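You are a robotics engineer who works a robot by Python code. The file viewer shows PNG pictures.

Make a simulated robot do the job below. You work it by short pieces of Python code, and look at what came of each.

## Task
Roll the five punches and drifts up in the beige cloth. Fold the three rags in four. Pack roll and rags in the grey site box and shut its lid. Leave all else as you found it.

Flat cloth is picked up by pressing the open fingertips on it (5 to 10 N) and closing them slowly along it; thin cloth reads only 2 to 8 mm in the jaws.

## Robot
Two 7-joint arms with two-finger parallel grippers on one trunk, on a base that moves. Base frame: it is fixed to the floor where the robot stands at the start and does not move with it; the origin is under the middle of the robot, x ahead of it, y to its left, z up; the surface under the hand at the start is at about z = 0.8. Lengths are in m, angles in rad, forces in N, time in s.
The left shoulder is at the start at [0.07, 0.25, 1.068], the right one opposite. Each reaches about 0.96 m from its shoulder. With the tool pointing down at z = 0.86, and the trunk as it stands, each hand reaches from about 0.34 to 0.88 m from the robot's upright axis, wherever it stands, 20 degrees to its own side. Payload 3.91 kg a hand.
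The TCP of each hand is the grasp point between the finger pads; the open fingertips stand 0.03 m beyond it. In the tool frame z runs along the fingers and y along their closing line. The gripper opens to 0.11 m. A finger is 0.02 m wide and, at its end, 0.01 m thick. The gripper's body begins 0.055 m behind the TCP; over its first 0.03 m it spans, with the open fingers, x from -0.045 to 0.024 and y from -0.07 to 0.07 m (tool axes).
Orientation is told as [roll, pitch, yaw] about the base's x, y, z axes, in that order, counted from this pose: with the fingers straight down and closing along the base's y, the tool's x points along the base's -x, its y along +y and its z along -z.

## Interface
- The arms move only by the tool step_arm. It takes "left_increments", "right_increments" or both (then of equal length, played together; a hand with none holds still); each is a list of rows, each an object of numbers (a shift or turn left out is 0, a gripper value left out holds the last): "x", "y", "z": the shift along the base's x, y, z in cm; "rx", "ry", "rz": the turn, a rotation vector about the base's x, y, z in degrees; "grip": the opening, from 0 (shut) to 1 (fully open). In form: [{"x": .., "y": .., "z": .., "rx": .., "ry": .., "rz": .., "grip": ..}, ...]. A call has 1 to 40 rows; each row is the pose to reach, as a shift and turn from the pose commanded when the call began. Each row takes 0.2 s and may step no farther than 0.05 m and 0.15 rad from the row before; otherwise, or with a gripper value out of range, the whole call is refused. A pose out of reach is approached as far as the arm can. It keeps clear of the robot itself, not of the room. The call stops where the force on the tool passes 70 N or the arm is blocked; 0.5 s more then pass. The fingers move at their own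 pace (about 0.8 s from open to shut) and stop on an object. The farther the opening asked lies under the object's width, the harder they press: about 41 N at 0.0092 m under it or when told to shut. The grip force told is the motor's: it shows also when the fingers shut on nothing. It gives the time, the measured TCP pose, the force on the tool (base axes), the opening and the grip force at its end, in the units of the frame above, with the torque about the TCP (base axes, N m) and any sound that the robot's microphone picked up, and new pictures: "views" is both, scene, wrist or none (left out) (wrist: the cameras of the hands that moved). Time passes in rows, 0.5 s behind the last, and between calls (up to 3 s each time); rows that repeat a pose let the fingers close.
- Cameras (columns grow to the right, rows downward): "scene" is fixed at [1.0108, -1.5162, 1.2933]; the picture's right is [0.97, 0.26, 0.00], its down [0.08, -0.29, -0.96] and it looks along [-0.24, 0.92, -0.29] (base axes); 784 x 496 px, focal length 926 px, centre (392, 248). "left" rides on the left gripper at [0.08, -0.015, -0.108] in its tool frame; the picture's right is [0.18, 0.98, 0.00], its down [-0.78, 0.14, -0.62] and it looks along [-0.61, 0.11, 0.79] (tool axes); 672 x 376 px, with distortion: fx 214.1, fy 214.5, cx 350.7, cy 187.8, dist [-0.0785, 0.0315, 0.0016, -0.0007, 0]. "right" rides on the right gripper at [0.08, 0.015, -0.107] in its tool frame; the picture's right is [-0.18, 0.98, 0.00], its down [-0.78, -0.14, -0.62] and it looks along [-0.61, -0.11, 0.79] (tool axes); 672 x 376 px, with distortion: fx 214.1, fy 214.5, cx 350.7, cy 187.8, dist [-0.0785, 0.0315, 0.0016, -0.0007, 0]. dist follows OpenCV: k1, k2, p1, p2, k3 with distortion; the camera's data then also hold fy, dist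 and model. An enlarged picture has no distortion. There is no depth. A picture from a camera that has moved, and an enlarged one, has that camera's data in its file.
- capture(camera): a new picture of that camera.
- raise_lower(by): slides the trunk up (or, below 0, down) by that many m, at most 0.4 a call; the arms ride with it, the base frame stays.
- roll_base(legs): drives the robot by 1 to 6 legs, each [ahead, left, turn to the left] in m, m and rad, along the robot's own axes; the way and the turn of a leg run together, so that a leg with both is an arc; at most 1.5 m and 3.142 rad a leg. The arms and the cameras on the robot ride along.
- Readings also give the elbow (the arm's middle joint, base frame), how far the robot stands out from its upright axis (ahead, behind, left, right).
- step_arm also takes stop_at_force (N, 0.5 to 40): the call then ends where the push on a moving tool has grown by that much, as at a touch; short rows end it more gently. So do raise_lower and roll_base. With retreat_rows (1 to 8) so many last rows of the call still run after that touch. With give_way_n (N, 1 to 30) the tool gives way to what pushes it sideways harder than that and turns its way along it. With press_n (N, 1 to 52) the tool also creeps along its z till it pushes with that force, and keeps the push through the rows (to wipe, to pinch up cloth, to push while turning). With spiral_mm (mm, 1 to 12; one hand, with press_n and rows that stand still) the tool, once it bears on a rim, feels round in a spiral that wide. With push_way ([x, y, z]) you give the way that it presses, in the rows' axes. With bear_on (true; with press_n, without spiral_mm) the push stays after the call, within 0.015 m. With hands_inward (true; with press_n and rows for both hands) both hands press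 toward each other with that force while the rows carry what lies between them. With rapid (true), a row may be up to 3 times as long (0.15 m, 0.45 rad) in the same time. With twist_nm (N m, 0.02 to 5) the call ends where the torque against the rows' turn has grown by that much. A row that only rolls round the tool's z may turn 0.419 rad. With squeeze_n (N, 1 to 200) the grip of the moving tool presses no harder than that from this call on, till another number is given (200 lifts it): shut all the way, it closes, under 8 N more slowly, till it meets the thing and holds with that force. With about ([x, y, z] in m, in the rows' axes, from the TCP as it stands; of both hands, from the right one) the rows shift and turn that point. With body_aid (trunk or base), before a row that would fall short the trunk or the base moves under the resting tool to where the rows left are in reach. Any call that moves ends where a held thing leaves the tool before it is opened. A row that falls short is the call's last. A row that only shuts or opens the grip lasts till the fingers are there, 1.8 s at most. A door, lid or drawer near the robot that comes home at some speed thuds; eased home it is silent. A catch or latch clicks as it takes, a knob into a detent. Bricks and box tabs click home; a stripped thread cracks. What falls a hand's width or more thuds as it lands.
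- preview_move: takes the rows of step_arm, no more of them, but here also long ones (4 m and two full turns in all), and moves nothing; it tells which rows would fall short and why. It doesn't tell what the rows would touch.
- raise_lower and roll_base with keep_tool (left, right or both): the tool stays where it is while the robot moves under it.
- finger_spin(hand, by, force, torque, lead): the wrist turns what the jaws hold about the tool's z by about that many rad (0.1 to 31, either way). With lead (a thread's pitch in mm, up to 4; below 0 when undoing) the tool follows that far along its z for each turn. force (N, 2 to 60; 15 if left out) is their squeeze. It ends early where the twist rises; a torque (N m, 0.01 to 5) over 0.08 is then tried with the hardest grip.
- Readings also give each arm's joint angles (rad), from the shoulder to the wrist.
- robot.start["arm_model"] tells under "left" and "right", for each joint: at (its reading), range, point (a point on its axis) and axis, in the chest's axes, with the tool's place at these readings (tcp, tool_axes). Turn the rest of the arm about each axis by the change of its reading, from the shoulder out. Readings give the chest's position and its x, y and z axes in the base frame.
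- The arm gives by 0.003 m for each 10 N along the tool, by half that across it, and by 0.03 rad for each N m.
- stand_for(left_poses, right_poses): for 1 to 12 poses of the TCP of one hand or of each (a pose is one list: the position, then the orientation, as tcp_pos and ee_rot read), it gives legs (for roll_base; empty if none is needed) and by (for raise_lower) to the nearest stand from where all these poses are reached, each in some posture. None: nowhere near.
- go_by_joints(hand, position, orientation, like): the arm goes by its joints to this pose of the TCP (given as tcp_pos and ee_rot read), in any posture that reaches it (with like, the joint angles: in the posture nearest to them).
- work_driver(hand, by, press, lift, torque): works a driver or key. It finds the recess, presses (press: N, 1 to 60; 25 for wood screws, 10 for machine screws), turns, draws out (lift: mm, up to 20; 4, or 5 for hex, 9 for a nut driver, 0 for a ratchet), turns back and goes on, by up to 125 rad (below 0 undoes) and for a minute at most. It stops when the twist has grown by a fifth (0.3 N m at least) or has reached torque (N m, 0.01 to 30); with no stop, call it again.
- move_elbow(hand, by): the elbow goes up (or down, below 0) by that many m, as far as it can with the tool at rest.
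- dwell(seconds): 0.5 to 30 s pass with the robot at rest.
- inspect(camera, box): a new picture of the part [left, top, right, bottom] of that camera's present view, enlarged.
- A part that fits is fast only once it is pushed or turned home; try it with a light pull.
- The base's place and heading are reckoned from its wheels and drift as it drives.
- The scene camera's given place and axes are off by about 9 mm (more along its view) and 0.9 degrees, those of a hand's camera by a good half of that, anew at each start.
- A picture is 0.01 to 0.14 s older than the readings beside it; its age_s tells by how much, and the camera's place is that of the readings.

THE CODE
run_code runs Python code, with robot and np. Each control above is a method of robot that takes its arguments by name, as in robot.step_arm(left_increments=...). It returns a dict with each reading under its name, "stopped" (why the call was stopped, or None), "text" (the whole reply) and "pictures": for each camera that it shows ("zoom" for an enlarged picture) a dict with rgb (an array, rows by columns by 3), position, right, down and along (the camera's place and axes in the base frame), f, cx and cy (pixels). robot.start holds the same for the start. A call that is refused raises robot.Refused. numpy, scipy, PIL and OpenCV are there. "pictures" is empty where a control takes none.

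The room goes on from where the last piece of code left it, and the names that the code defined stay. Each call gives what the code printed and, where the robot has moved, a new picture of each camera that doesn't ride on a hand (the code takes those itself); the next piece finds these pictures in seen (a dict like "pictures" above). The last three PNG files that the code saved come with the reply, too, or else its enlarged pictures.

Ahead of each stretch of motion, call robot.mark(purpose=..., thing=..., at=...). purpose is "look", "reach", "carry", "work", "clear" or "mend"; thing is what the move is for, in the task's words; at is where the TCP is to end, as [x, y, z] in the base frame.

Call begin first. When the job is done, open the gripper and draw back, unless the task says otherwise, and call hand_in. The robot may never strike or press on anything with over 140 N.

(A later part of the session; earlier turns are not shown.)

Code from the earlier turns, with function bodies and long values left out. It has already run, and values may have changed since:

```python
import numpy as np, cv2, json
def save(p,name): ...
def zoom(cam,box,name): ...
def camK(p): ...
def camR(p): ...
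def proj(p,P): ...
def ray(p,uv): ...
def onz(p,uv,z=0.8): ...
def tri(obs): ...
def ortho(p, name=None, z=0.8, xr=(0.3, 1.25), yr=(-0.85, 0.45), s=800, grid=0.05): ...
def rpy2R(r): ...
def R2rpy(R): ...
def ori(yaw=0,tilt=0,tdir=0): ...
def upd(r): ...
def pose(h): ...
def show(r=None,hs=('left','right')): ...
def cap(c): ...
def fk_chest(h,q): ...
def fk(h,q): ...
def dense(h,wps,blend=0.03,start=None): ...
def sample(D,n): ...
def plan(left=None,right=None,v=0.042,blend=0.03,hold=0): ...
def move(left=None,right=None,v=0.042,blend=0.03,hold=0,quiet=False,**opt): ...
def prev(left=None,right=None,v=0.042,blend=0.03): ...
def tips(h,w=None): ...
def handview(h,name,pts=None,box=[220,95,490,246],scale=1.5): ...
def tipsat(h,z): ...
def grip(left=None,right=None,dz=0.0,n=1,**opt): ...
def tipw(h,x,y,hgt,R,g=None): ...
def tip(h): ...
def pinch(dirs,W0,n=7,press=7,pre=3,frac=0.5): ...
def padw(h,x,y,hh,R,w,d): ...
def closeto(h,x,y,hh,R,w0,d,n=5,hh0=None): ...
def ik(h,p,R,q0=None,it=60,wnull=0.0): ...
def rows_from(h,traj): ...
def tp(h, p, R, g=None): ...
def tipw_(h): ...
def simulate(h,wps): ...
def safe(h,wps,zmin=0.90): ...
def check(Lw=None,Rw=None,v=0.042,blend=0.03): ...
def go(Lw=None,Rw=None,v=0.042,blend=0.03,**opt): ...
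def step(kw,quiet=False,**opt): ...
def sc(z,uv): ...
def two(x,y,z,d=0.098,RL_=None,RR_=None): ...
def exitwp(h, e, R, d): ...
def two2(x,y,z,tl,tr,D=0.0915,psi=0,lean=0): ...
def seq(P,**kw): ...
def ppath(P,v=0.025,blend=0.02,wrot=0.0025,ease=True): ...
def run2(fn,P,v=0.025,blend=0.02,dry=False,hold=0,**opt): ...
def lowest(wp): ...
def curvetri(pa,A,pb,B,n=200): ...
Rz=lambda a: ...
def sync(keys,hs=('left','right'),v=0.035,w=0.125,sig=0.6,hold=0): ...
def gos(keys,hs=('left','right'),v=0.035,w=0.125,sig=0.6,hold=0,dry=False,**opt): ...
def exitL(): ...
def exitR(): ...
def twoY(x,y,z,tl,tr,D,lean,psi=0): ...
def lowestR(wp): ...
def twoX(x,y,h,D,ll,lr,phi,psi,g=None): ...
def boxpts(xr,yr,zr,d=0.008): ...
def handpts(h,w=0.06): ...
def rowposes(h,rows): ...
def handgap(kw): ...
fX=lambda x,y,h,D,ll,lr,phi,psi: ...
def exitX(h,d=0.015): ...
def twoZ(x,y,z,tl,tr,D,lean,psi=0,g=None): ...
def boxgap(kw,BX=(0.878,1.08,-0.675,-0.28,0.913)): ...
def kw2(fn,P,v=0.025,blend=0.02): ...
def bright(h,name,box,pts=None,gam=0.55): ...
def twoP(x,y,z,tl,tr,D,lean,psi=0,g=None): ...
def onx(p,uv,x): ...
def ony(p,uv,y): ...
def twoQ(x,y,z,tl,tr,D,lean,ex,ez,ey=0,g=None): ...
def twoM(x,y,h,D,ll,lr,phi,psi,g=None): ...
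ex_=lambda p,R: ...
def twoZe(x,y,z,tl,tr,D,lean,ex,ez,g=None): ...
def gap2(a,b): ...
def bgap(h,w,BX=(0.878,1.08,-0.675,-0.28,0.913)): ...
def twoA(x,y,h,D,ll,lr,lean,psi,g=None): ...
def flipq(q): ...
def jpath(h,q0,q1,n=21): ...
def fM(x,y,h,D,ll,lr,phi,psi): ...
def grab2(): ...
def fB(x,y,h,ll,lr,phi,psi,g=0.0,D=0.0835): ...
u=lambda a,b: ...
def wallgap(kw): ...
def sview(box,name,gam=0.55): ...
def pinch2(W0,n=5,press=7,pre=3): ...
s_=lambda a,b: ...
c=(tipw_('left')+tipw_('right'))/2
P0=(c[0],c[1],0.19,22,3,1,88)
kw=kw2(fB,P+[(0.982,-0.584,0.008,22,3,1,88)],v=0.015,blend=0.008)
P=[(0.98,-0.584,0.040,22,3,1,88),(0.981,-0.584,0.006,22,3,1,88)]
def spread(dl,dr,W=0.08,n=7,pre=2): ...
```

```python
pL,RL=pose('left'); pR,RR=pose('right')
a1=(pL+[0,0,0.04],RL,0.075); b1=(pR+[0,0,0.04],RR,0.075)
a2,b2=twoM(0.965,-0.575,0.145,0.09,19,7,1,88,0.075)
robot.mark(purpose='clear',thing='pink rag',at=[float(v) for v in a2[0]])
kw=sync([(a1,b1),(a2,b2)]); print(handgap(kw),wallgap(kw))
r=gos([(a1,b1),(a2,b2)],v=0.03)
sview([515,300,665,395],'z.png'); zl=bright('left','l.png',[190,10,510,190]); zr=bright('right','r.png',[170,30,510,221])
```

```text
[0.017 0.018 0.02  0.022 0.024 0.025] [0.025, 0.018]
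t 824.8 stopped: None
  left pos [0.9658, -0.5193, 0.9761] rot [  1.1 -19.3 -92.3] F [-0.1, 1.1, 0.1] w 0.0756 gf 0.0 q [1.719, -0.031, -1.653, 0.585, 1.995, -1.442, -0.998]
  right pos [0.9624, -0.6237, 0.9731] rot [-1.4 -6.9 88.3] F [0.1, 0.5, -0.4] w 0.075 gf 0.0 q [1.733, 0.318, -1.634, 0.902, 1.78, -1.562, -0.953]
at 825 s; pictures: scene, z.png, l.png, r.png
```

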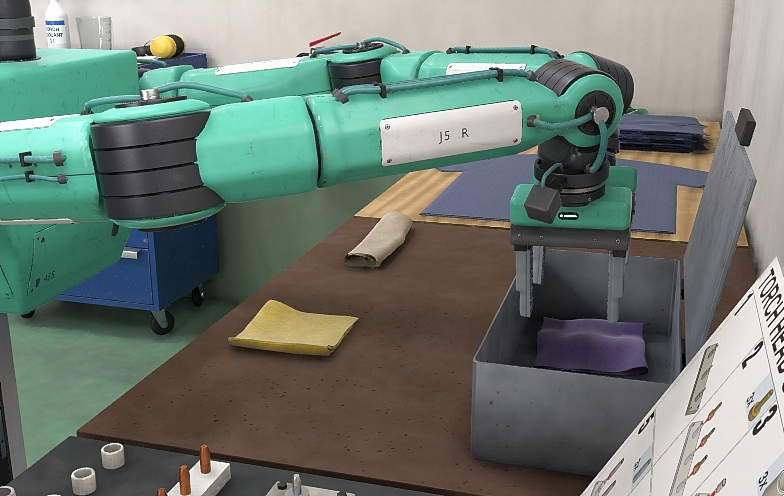

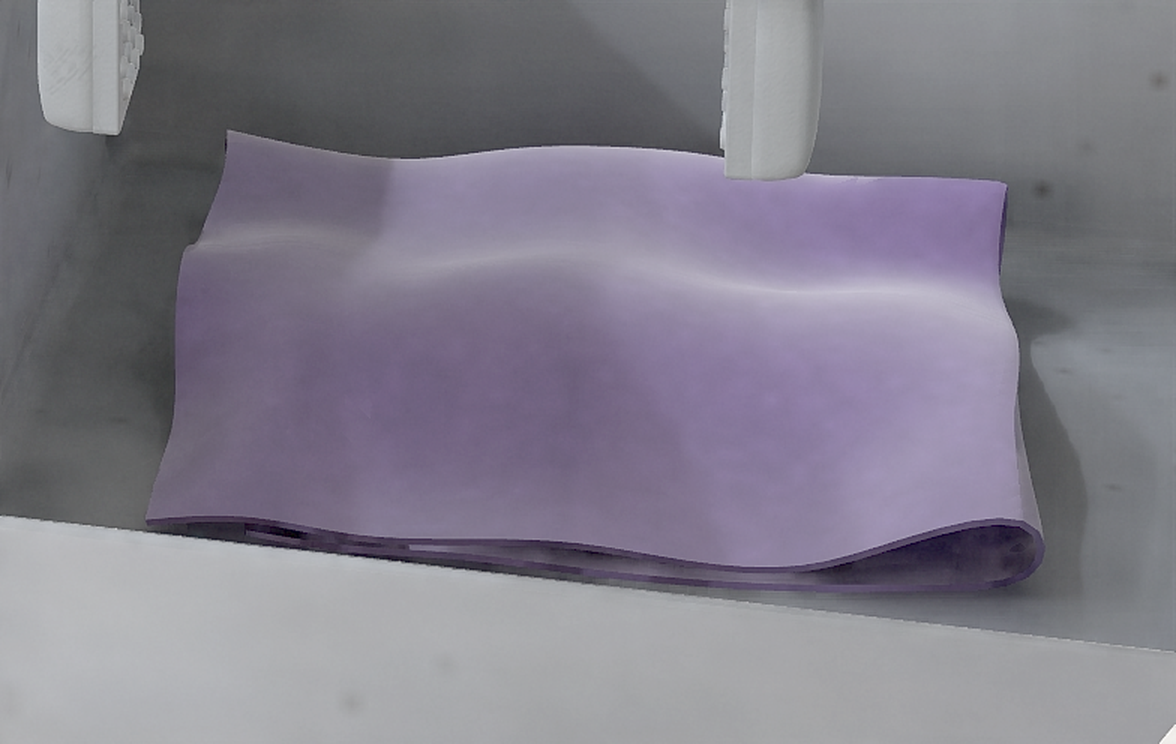

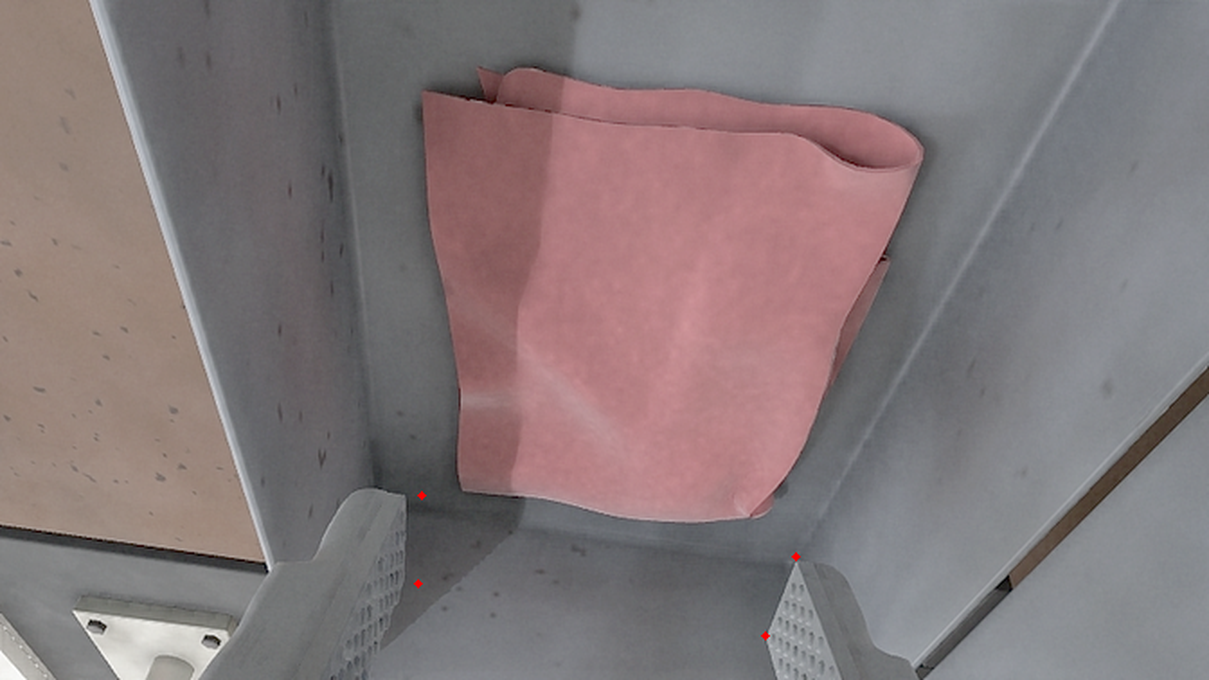

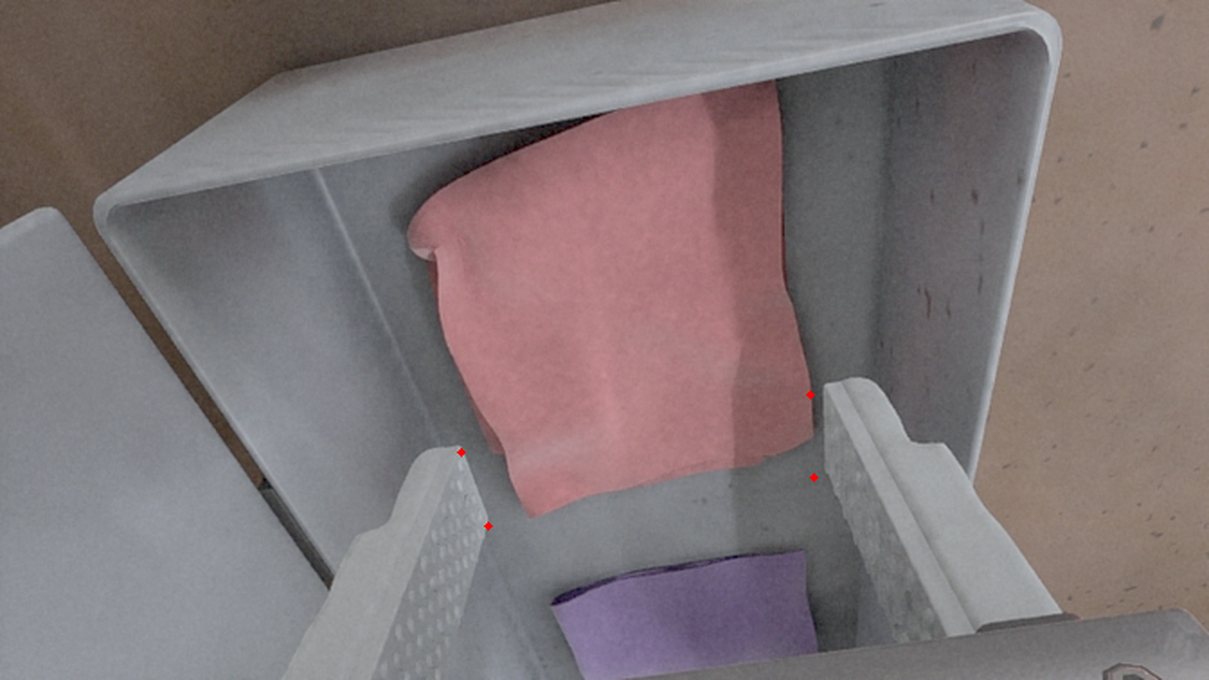

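```python
print('pink',onz(zl,[u(424,92),u(478,67),u(920,155),u(886,260),u(760,515),u(462,488)],0.815).round(3).tolist())
k1=twoM(0.80,-0.49,0.155,0.092,12,14,0,88,0.075); k2=twoM(0.595,-0.405,0.075,0.088,5,21,0,89,0.075)
kw=sync([k1,k2],v=0.04); print(handgap(kw),wallgap(kw))
for i,h in enumerate(('left','right')):
    o=simulate(h,[k1[i],k2[i]]); print(h,o[-1][2][3].round(3))
robot.mark(purpose='reach',thing='yellow rag',at=[0.59,-0.365,0.84])
r=gos([k1,k2],v=0.04)
zl=bright('left','l.png',[180,20,520,210],gam=0.8); zr=bright('right','r.png',[180,20,520,210],gam=0.8); zs=sview([215,275,365,370],'z.png',0.8)
```

```text
pink [[0.909, -0.502, 0.815], [0.923, -0.494, 0.815], [1.043, -0.497, 0.815], [1.047, -0.525, 0.815], [1.042, -0.637, 0.815], [0.915, -0.644, 0.815]]
[0.026 0.026 0.026 0.026 0.025 0.025 0.025 0.024 0.023 0.023 0.023 0.023 0.023] [0.036, 0.033]
left [0.553 0.019 1.17 ]
right [ 0.614 -0.897  1.103]
t 828.4 stopped: None
  left pos [0.5964, -0.359, 0.9073] rot [ -0.4  -5.1 -91.2] F [-0.3, 0.9, 0.3] w 0.0756 gf 0.0 q [1.927, 0.703, -1.873, 2.269, 1.751, -1.262, -0.089]
  right pos [0.5943, -0.4596, 0.9022] rot [  0.2 -20.9  88.6] F [0.1, 0.3, -0.5] w 0.075 gf 0.1 q [1.676, 0.489, -1.646, 2.18, 1.578, -1.136, 0.152]
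at 828 s; pictures: scene, l.png, r.png, z.png
```

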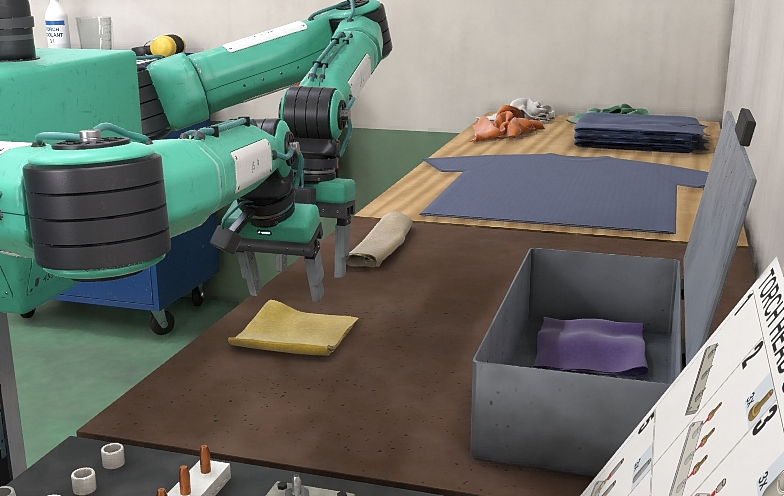

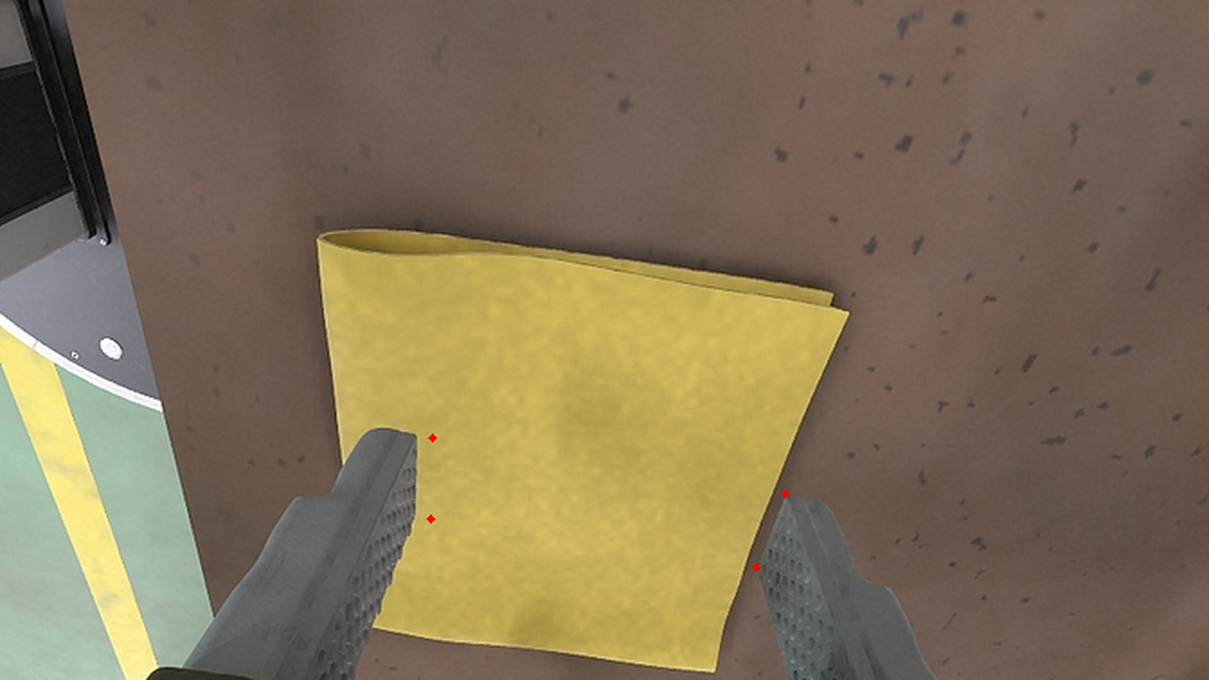

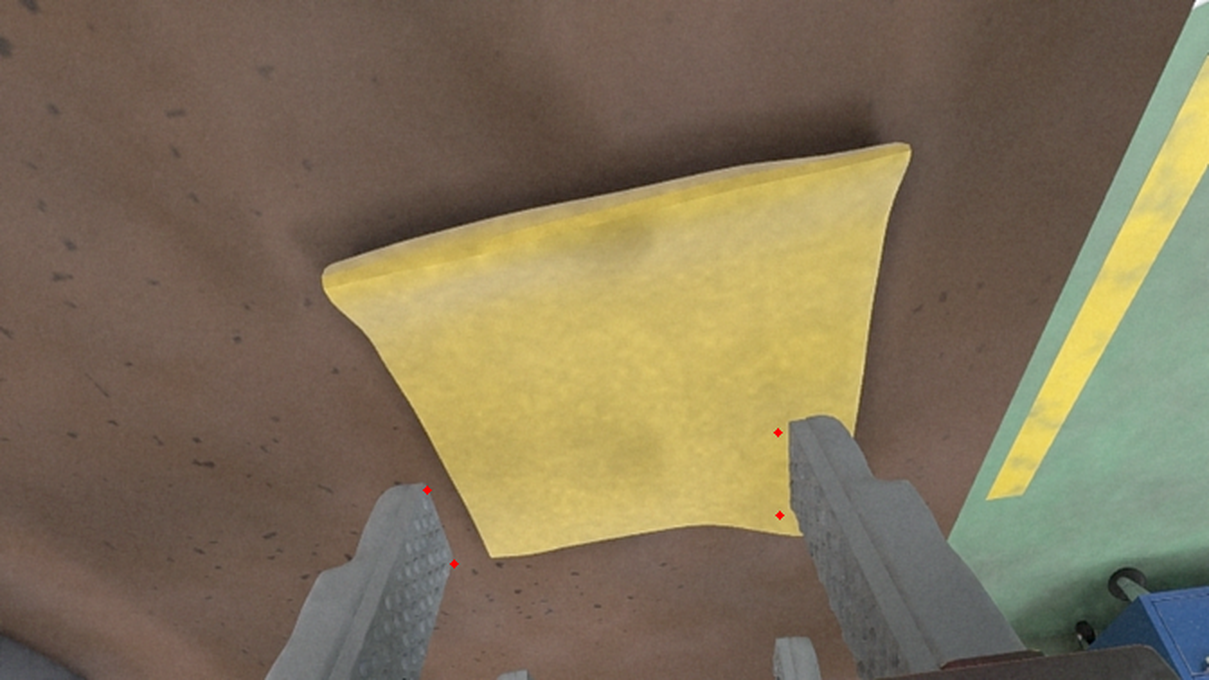

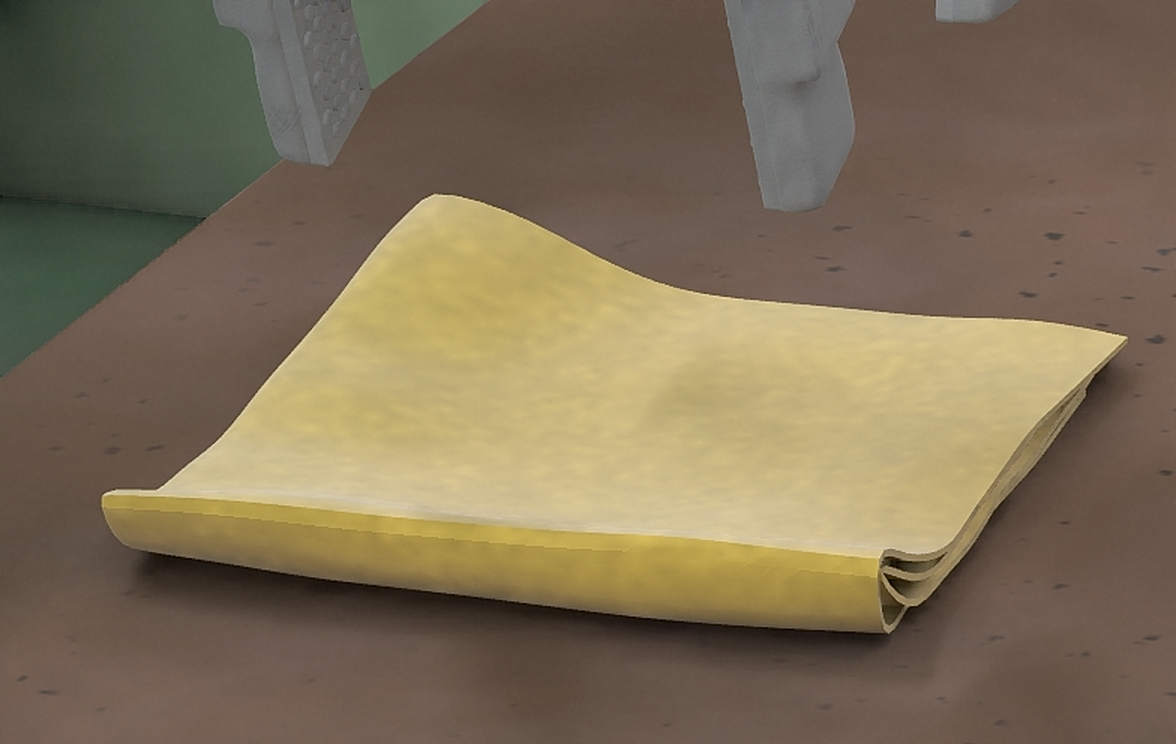

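```python
print(tri([(zl,u(848,313)),(zr,u(492,556))]),tri([(zl,u(716,670)),(zr,u(324,277))]))
print(onz(zl,[u(318,238),u(832,293)],0.812).round(3).tolist(),onz(zr,[u(910,147)],0.818).round(3).tolist())
W0=0.075
kb=twoM(0.588,-0.408,0.012,0.083,4,22,0,89,W0); print(gap2(*kb))
pts=np.vstack([[w[0]+w[1]@np.array([sx*0.01,sy*W0/2,0.03]) for sx in(-1,1) for sy in(-1,1)] for w in kb])
zl=bright('left','l.png',[180,20,520,210],pts,gam=0.8); zr=bright('right','r.png',[180,20,520,210],pts,gam=0.8)
```

```text
(array([ 0.6595, -0.3379,  0.8011]), [0.0008214288858272669, 0.0008214288858271957]) (array([ 0.6558, -0.4766,  0.8142]), [0.0019209928494357481, 0.001920992849436034])
[[0.517, -0.338, 0.812], [0.65, -0.33, 0.812]] [[0.519, -0.478, 0.818]]
0.018
at 828 s; pictures: l.png, r.png
```

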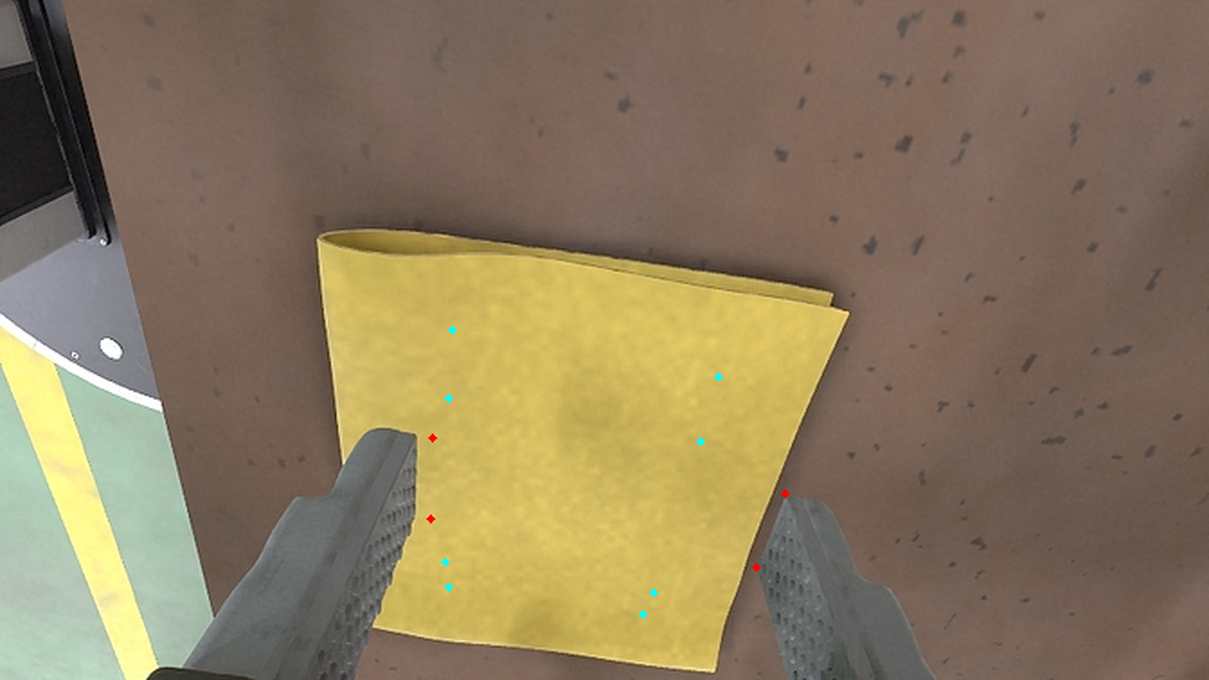

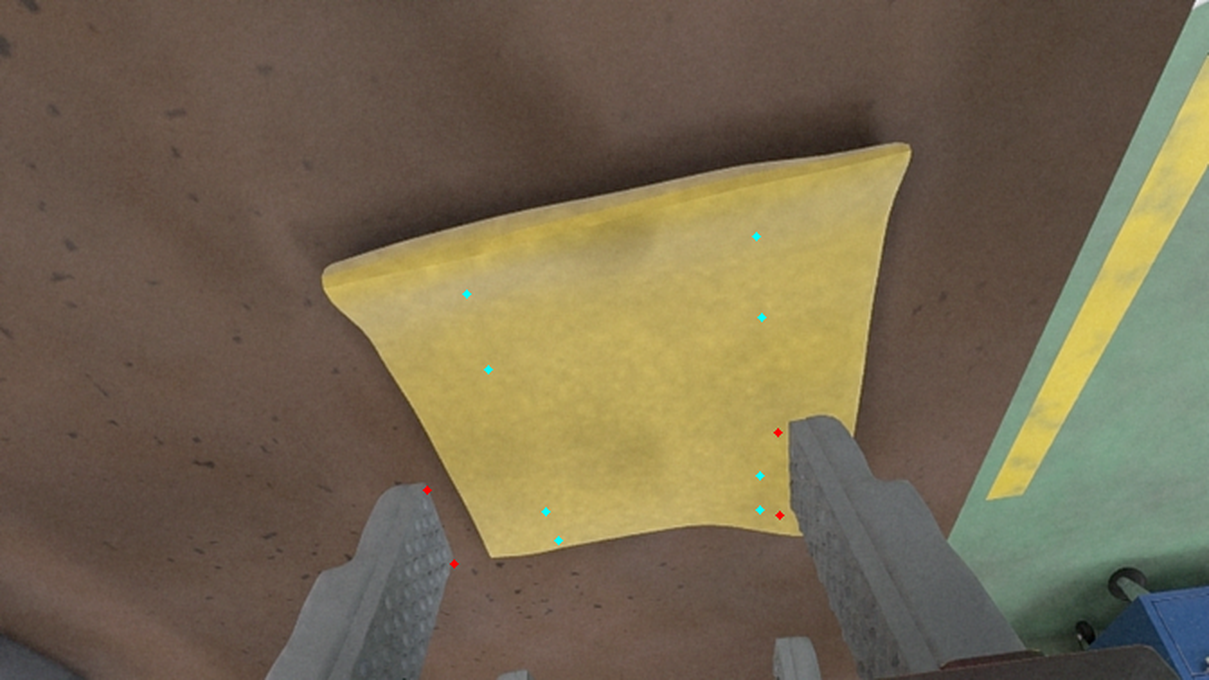

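```python
W0=0.078
a=twoM(0.590,-0.407,0.008,0.083,4,22,0,90,W0)[0]; b=twoM(0.590,-0.407,0.011,0.083,4,22,0,90,W0)[1]
robot.mark(purpose='reach',thing='yellow rag',at=[float(v) for v in a[0]])
r=gos([(a,b)],v=0.018)
r=pinch2(W0,pre=2)
zl=bright('left','l.png',[180,20,520,210],gam=0.8); zr=bright('right','r.png',[180,20,520,210],gam=0.8); zs=sview([215,275,365,370],'z.png',0.8)
```

```text
t 830.2 stopped: None
  left pos [0.5901, -0.3637, 0.8401] rot [  0.   -3.9 -89.8] F [-0.3, 1.0, 0.2] w 0.0784 gf 0.1 q [1.817, 0.651, -1.969, 2.278, 1.555, -1.19, 0.023]
  right pos [0.59, -0.4601, 0.8366] rot [  0.1 -22.   90. ] F [0.2, 0.7, 0.2] w 0.0778 gf 0.0 q [1.557, 0.49, -1.731, 2.182, 1.407, -1.061, 0.145]
t 838.8 stopped: None
  left pos [0.5896, -0.3647, 0.8366] rot [  0.4  -4.2 -89.9] F [-0.7, -1.3, 7.2] w 0.0133 gf 39.6 q [1.806, 0.651, -1.97, 2.279, 1.538, -1.183, 0.028]
  right pos [0.5897, -0.4587, 0.8346] rot [ -0.4 -22.5  90.4] F [0.2, 3.8, 5.8] w 0.0081 gf 29.9 q [1.546, 0.492, -1.73, 2.18, 1.391, -1.056, 0.141]
at 839 s; pictures: scene, l.png, r.png, z.png
```

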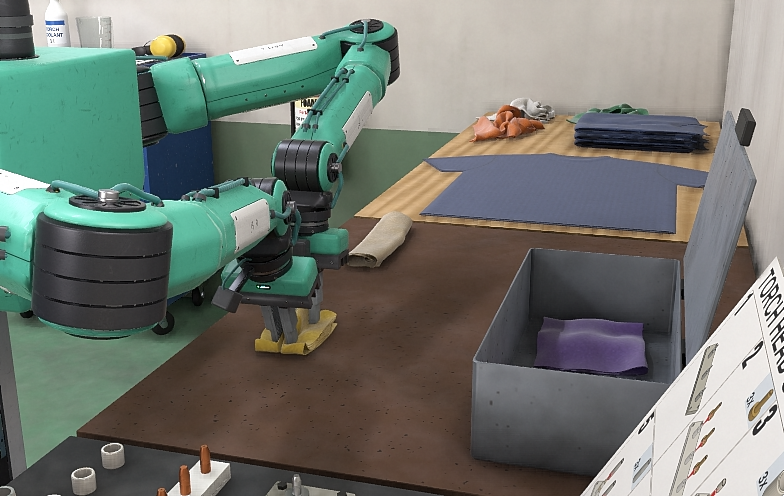

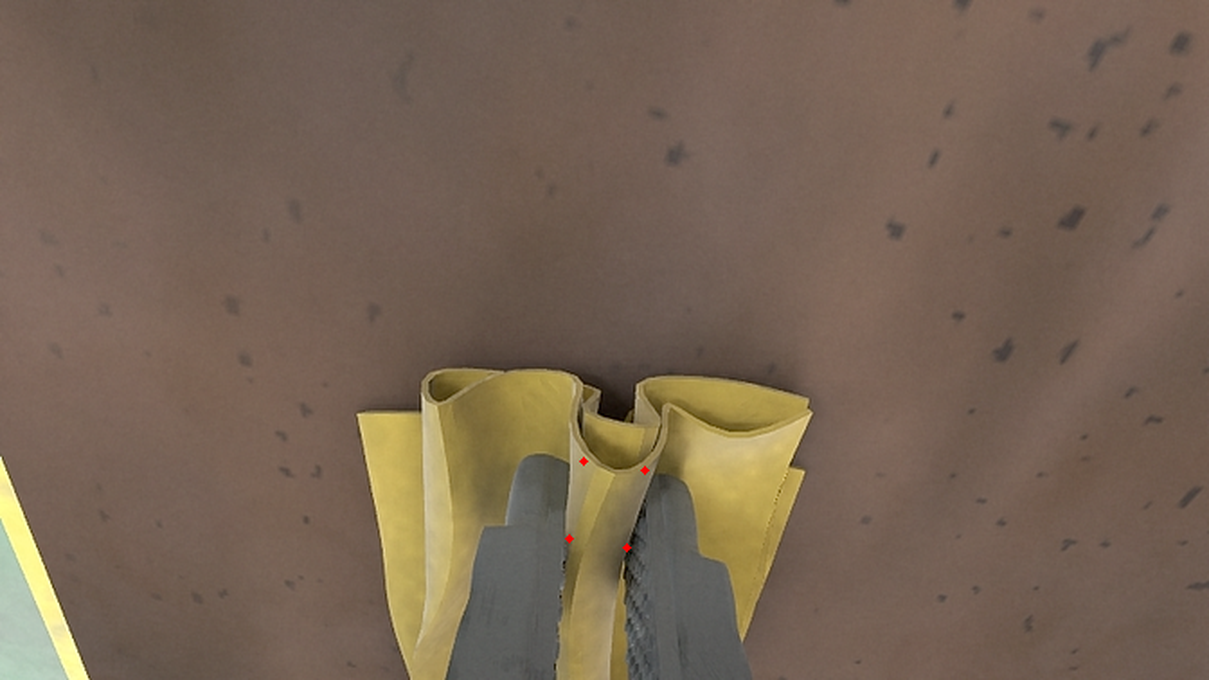

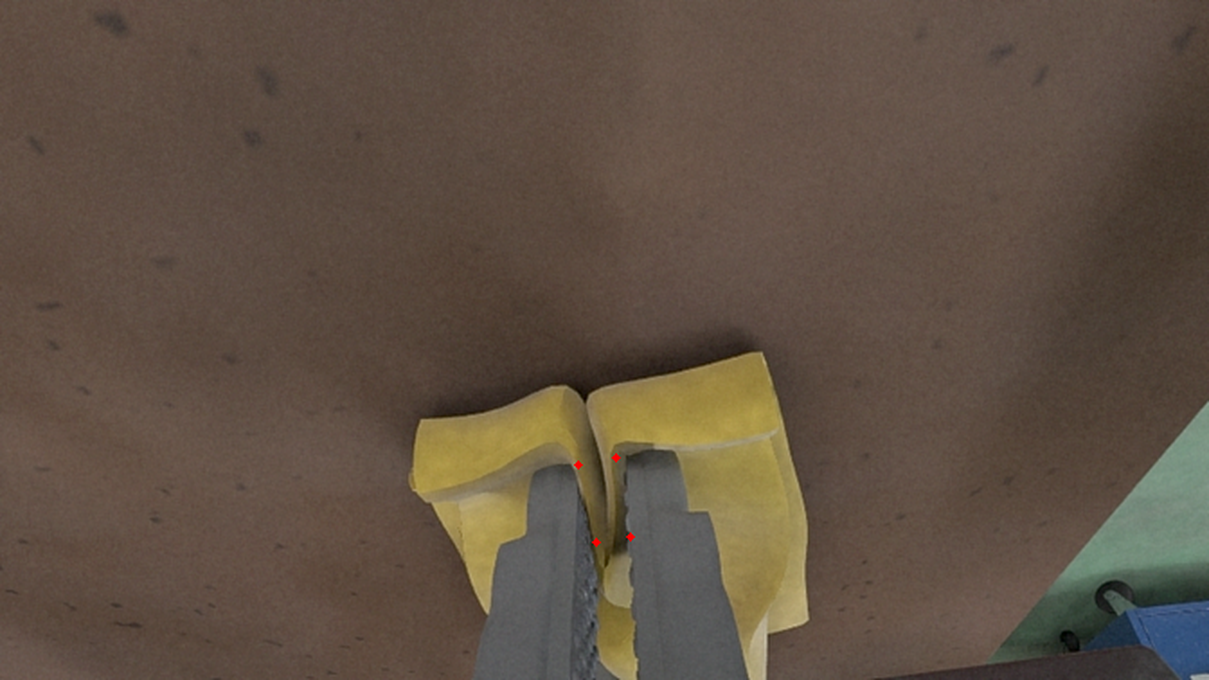

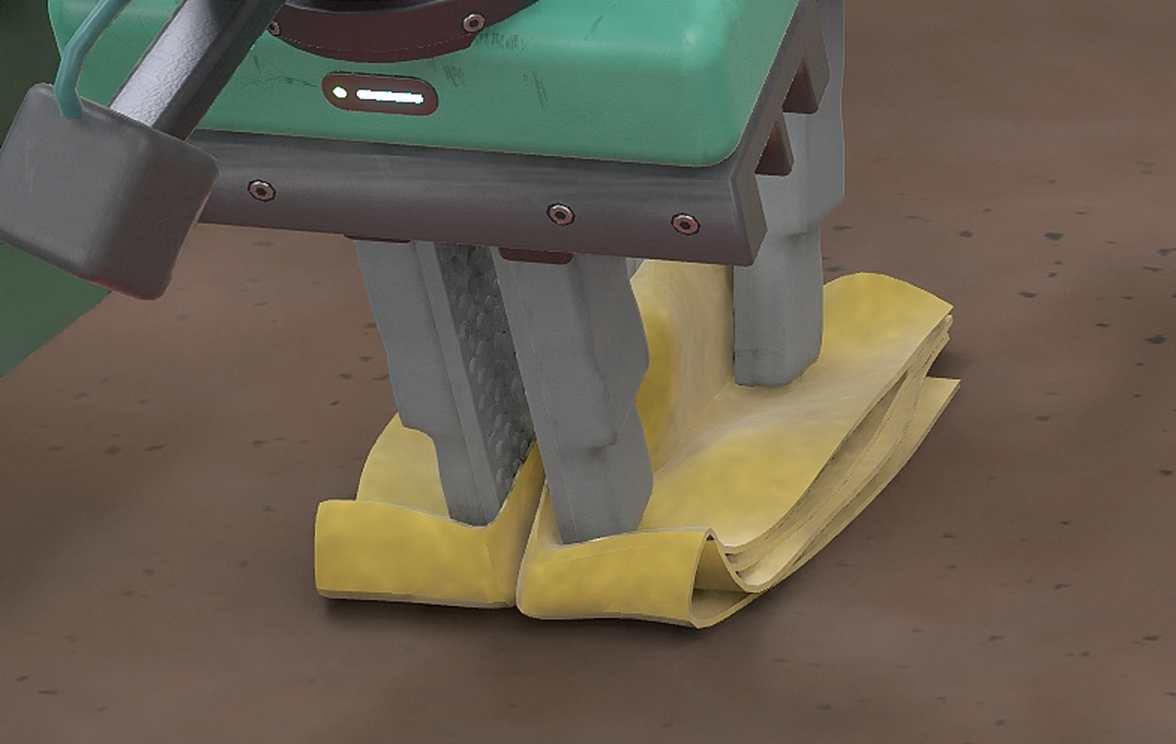

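```python
c=(tipw_('left')+tipw_('right'))/2; print(tipw_('left'),tipw_('right'))
def fB(x,y,h,ll,lr,phi,psi,g=0.0,D=0.0825): return twoM(x,y,h,D,ll,lr,phi,psi,g)
P0=(c[0],c[1],0.007,4,22,0,90)
P=[P0,(c[0]+0.005,c[1],0.07,4,22,0,90),(0.70,-0.395,0.165,4,22,0,89),(0.80,-0.385,0.18,4,22,0,88.5),(0.975,-0.378,0.18,4,22,1,88),(0.982,-0.378,0.13,4,22,1,88),(0.982,-0.378,0.066,4,22,1,88)]
kw=kw2(fB,P,v=0.028,blend=0.025); print(handgap(kw).min(),wallgap(kw),len(kw['left_increments']))
robot.mark(purpose='carry',thing='yellow rag',at=[0.982,-0.378,0.85])
r=run2(fB,P,v=0.028,blend=0.025)
sview([530,290,670,379],'z.png'); zr=bright('right','r.png',[200,30,500,198]); zl=bright('left','l.png',[200,30,500,198])
```

```text
[ 0.5898 -0.3669  0.8067] [ 0.5898 -0.4472  0.8069]
0.017 [0.045, 0.035] 23
t 844.5 stopped: None
  left pos [0.9834, -0.3341, 0.8947] rot [  0.9  -3.6 -92. ] F [-0.3, -0.1, -0.7] w 0.013 gf 37.9 q [1.686, 0.22, -1.824, 0.757, 1.859, -1.45, -1.096]
  right pos [0.9799, -0.4315, 0.8881] rot [ -0.6 -21.5  88.3] F [0.1, 1.3, 0.3] w 0.0077 gf 28.2 q [1.55, -0.045, -1.497, 0.538, 1.798, -1.363, -0.988]
at 844 s; pictures: scene, z.png, r.png, l.png
```

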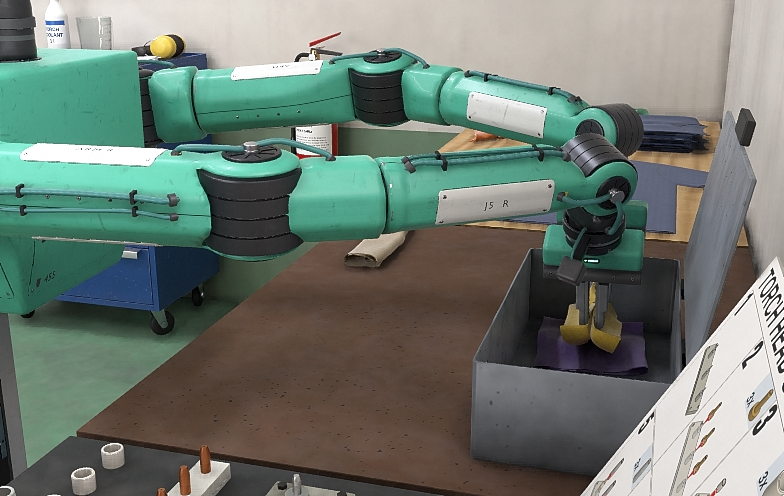

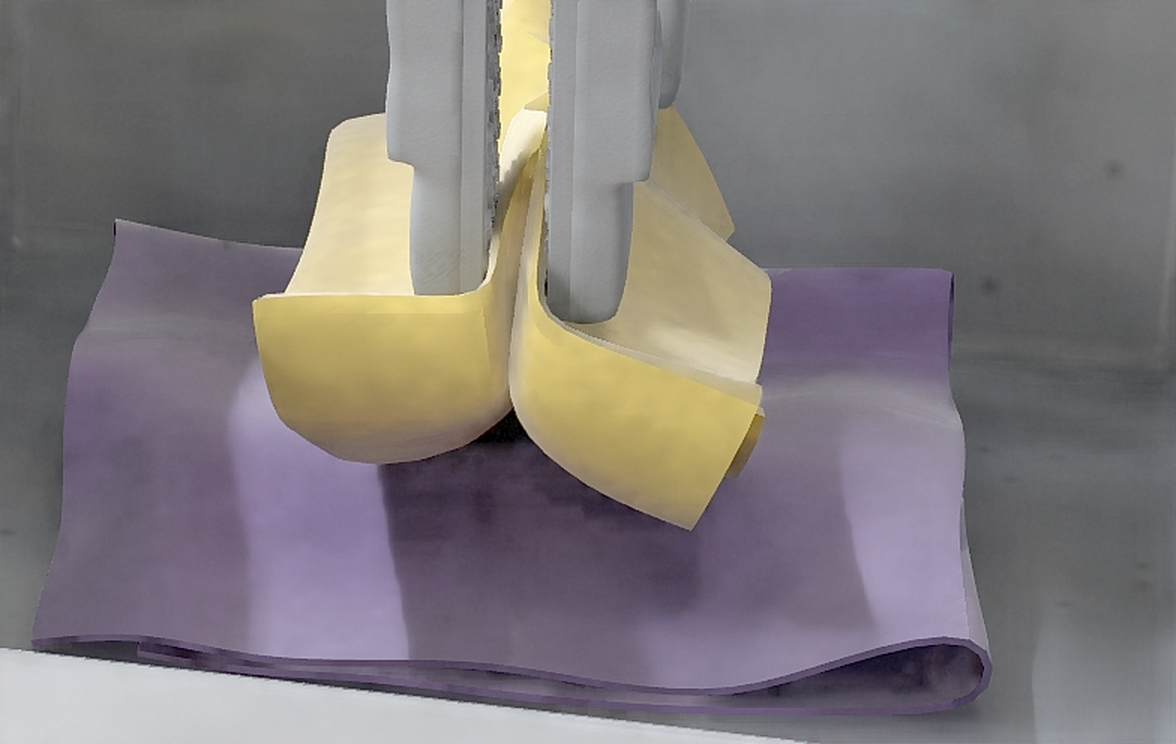

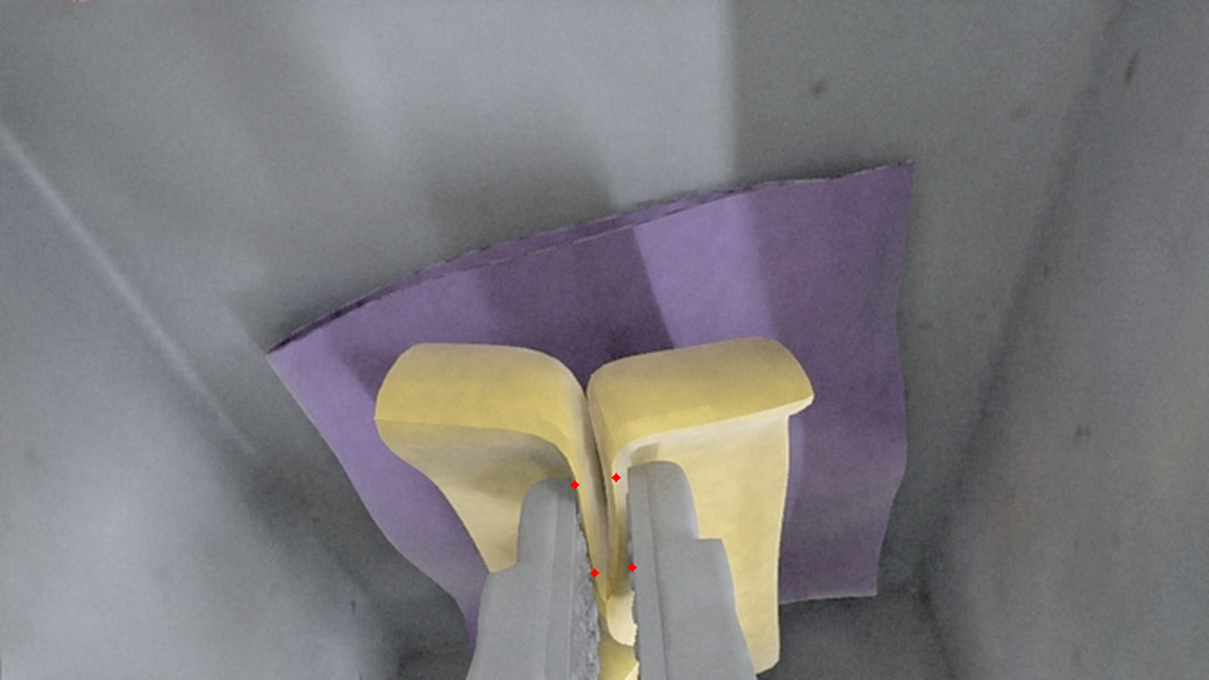

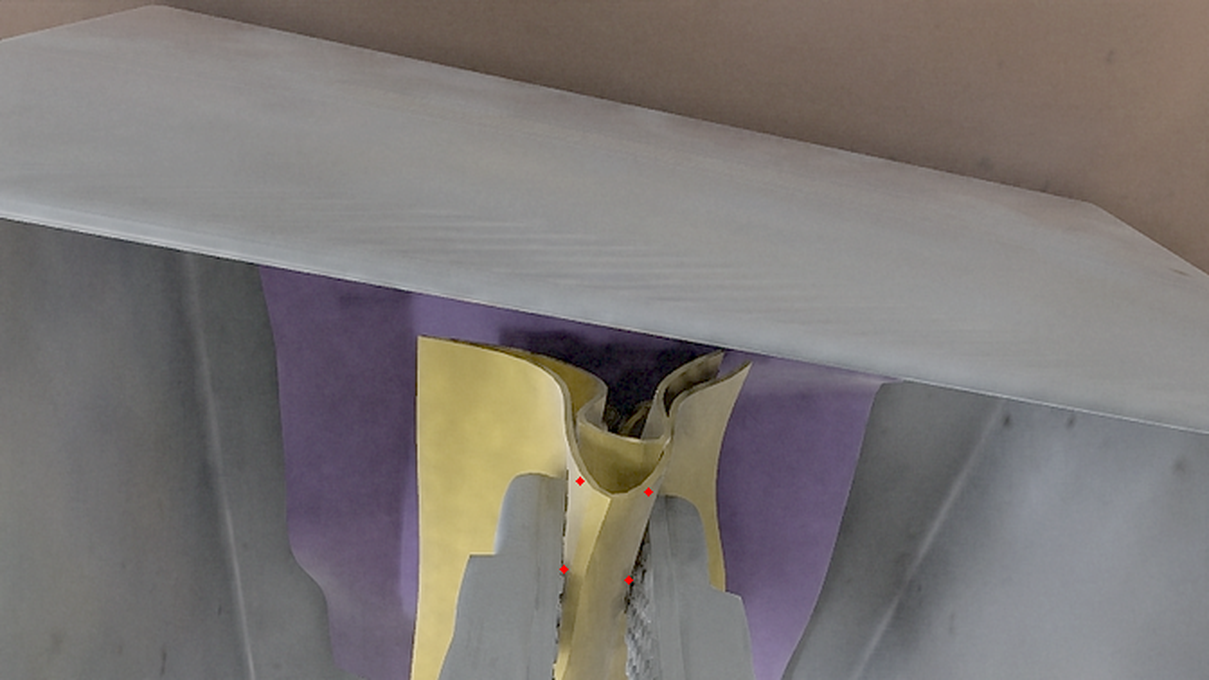

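```python
P=[(0.982,-0.378,0.064,4,22,1,88),(0.977,-0.379,0.025,4,22,1,88),(0.979,-0.379,0.012,4,22,1,88)]
r=run2(fB,P,v=0.007,blend=0.006,stop_at_force=5)
print(tipw_('left'),tipw_('right'))
sview([530,295,670,384],'z.png'); zr=bright('right','r.png',[200,30,500,198])
```

```text
t 847.3 stopped: stopped in row 10 (right hand): the force on the tool changed by as much as was asked; the commanded pose now lies on the row's line, as far along as the tool got
  left pos [0.9791, -0.3354, 0.8517] rot [  1.   -4.1 -92. ] F [-0.1, 0.0, 1.6] w 0.013 gf 38.5 q [1.621, 0.236, -1.812, 0.787, 1.822, -1.391, -1.08]
  right pos [0.9749, -0.4316, 0.8478] rot [ -0.9 -22.4  88.5] F [0.1, 1.2, 1.5] w 0.0077 gf 28.5 q [1.491, -0.019, -1.515, 0.588, 1.791, -1.293, -0.986]
[ 0.9796 -0.3376  0.8218] [ 0.9757 -0.4202  0.8201]
at 847 s; pictures: scene, z.png, r.png
```

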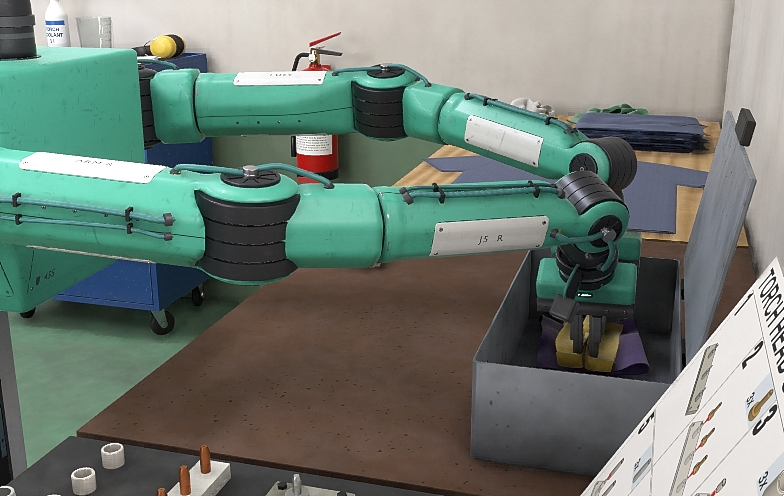

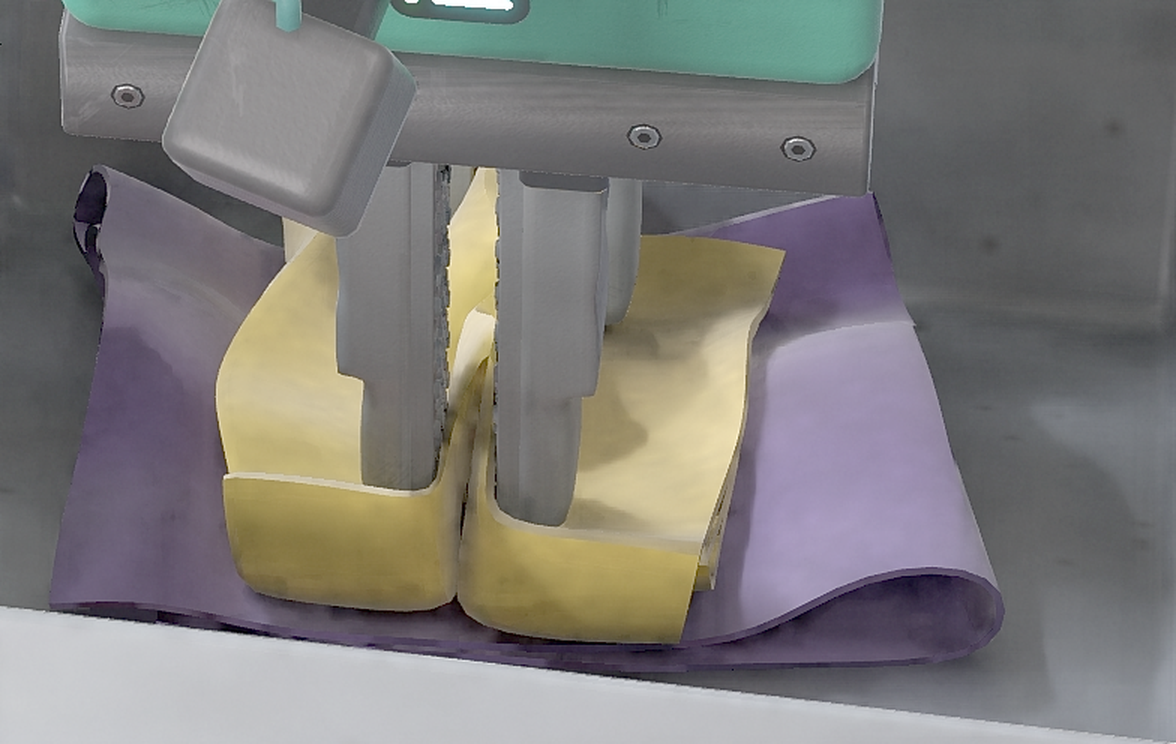

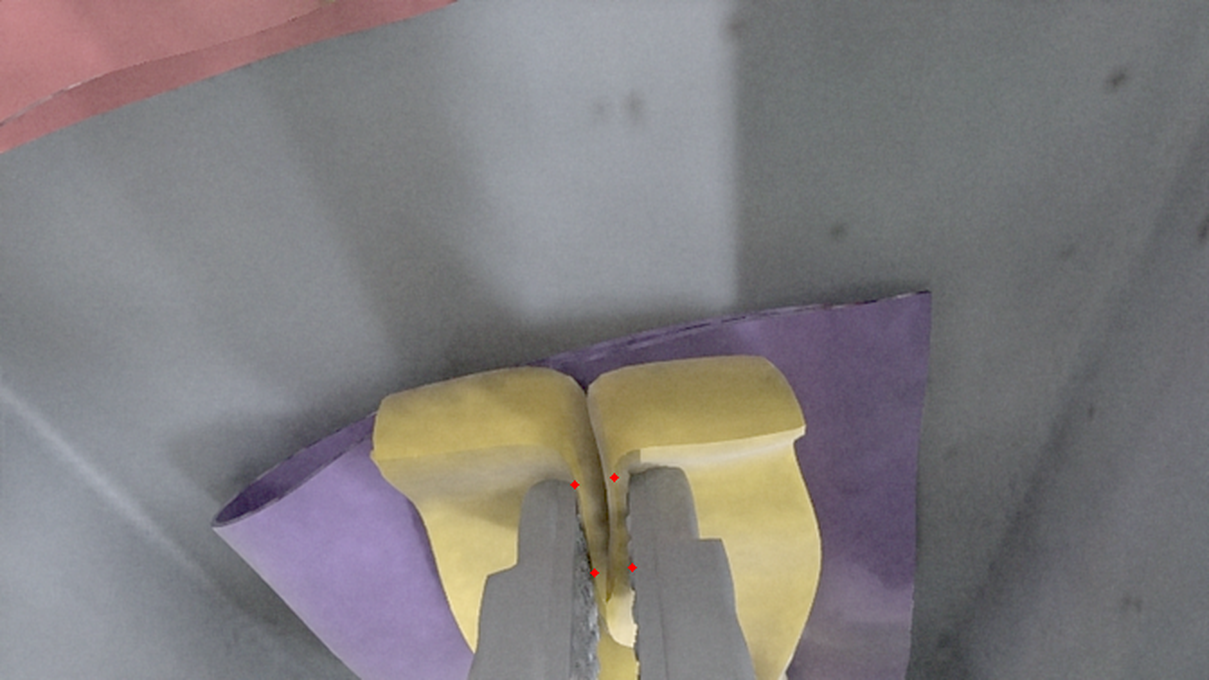

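```python
robot.mark(purpose='work',thing='yellow rag',at=[0.979,-0.379,0.848])
r=spread(0.002,0.002,0.08,pre=0)
sview([525,295,675,390],'z.png'); zr=bright('right','r.png',[180,30,520,220])
```

```text
t 854.1 stopped: None
  left pos [0.9794, -0.3353, 0.8498] rot [  0.9  -4.2 -92. ] F [0.0, 0.9, 0.5] w 0.0797 gf 0.1 q [1.616, 0.234, -1.808, 0.784, 1.82, -1.391, -1.084]
  right pos [0.9749, -0.4316, 0.8449] rot [ -0.9 -21.9  88.3] F [0.0, 0.1, -0.1] w 0.0797 gf 0.1 q [1.489, -0.021, -1.518, 0.588, 1.784, -1.292, -0.979]
at 854 s; pictures: scene, z.png, r.png
```

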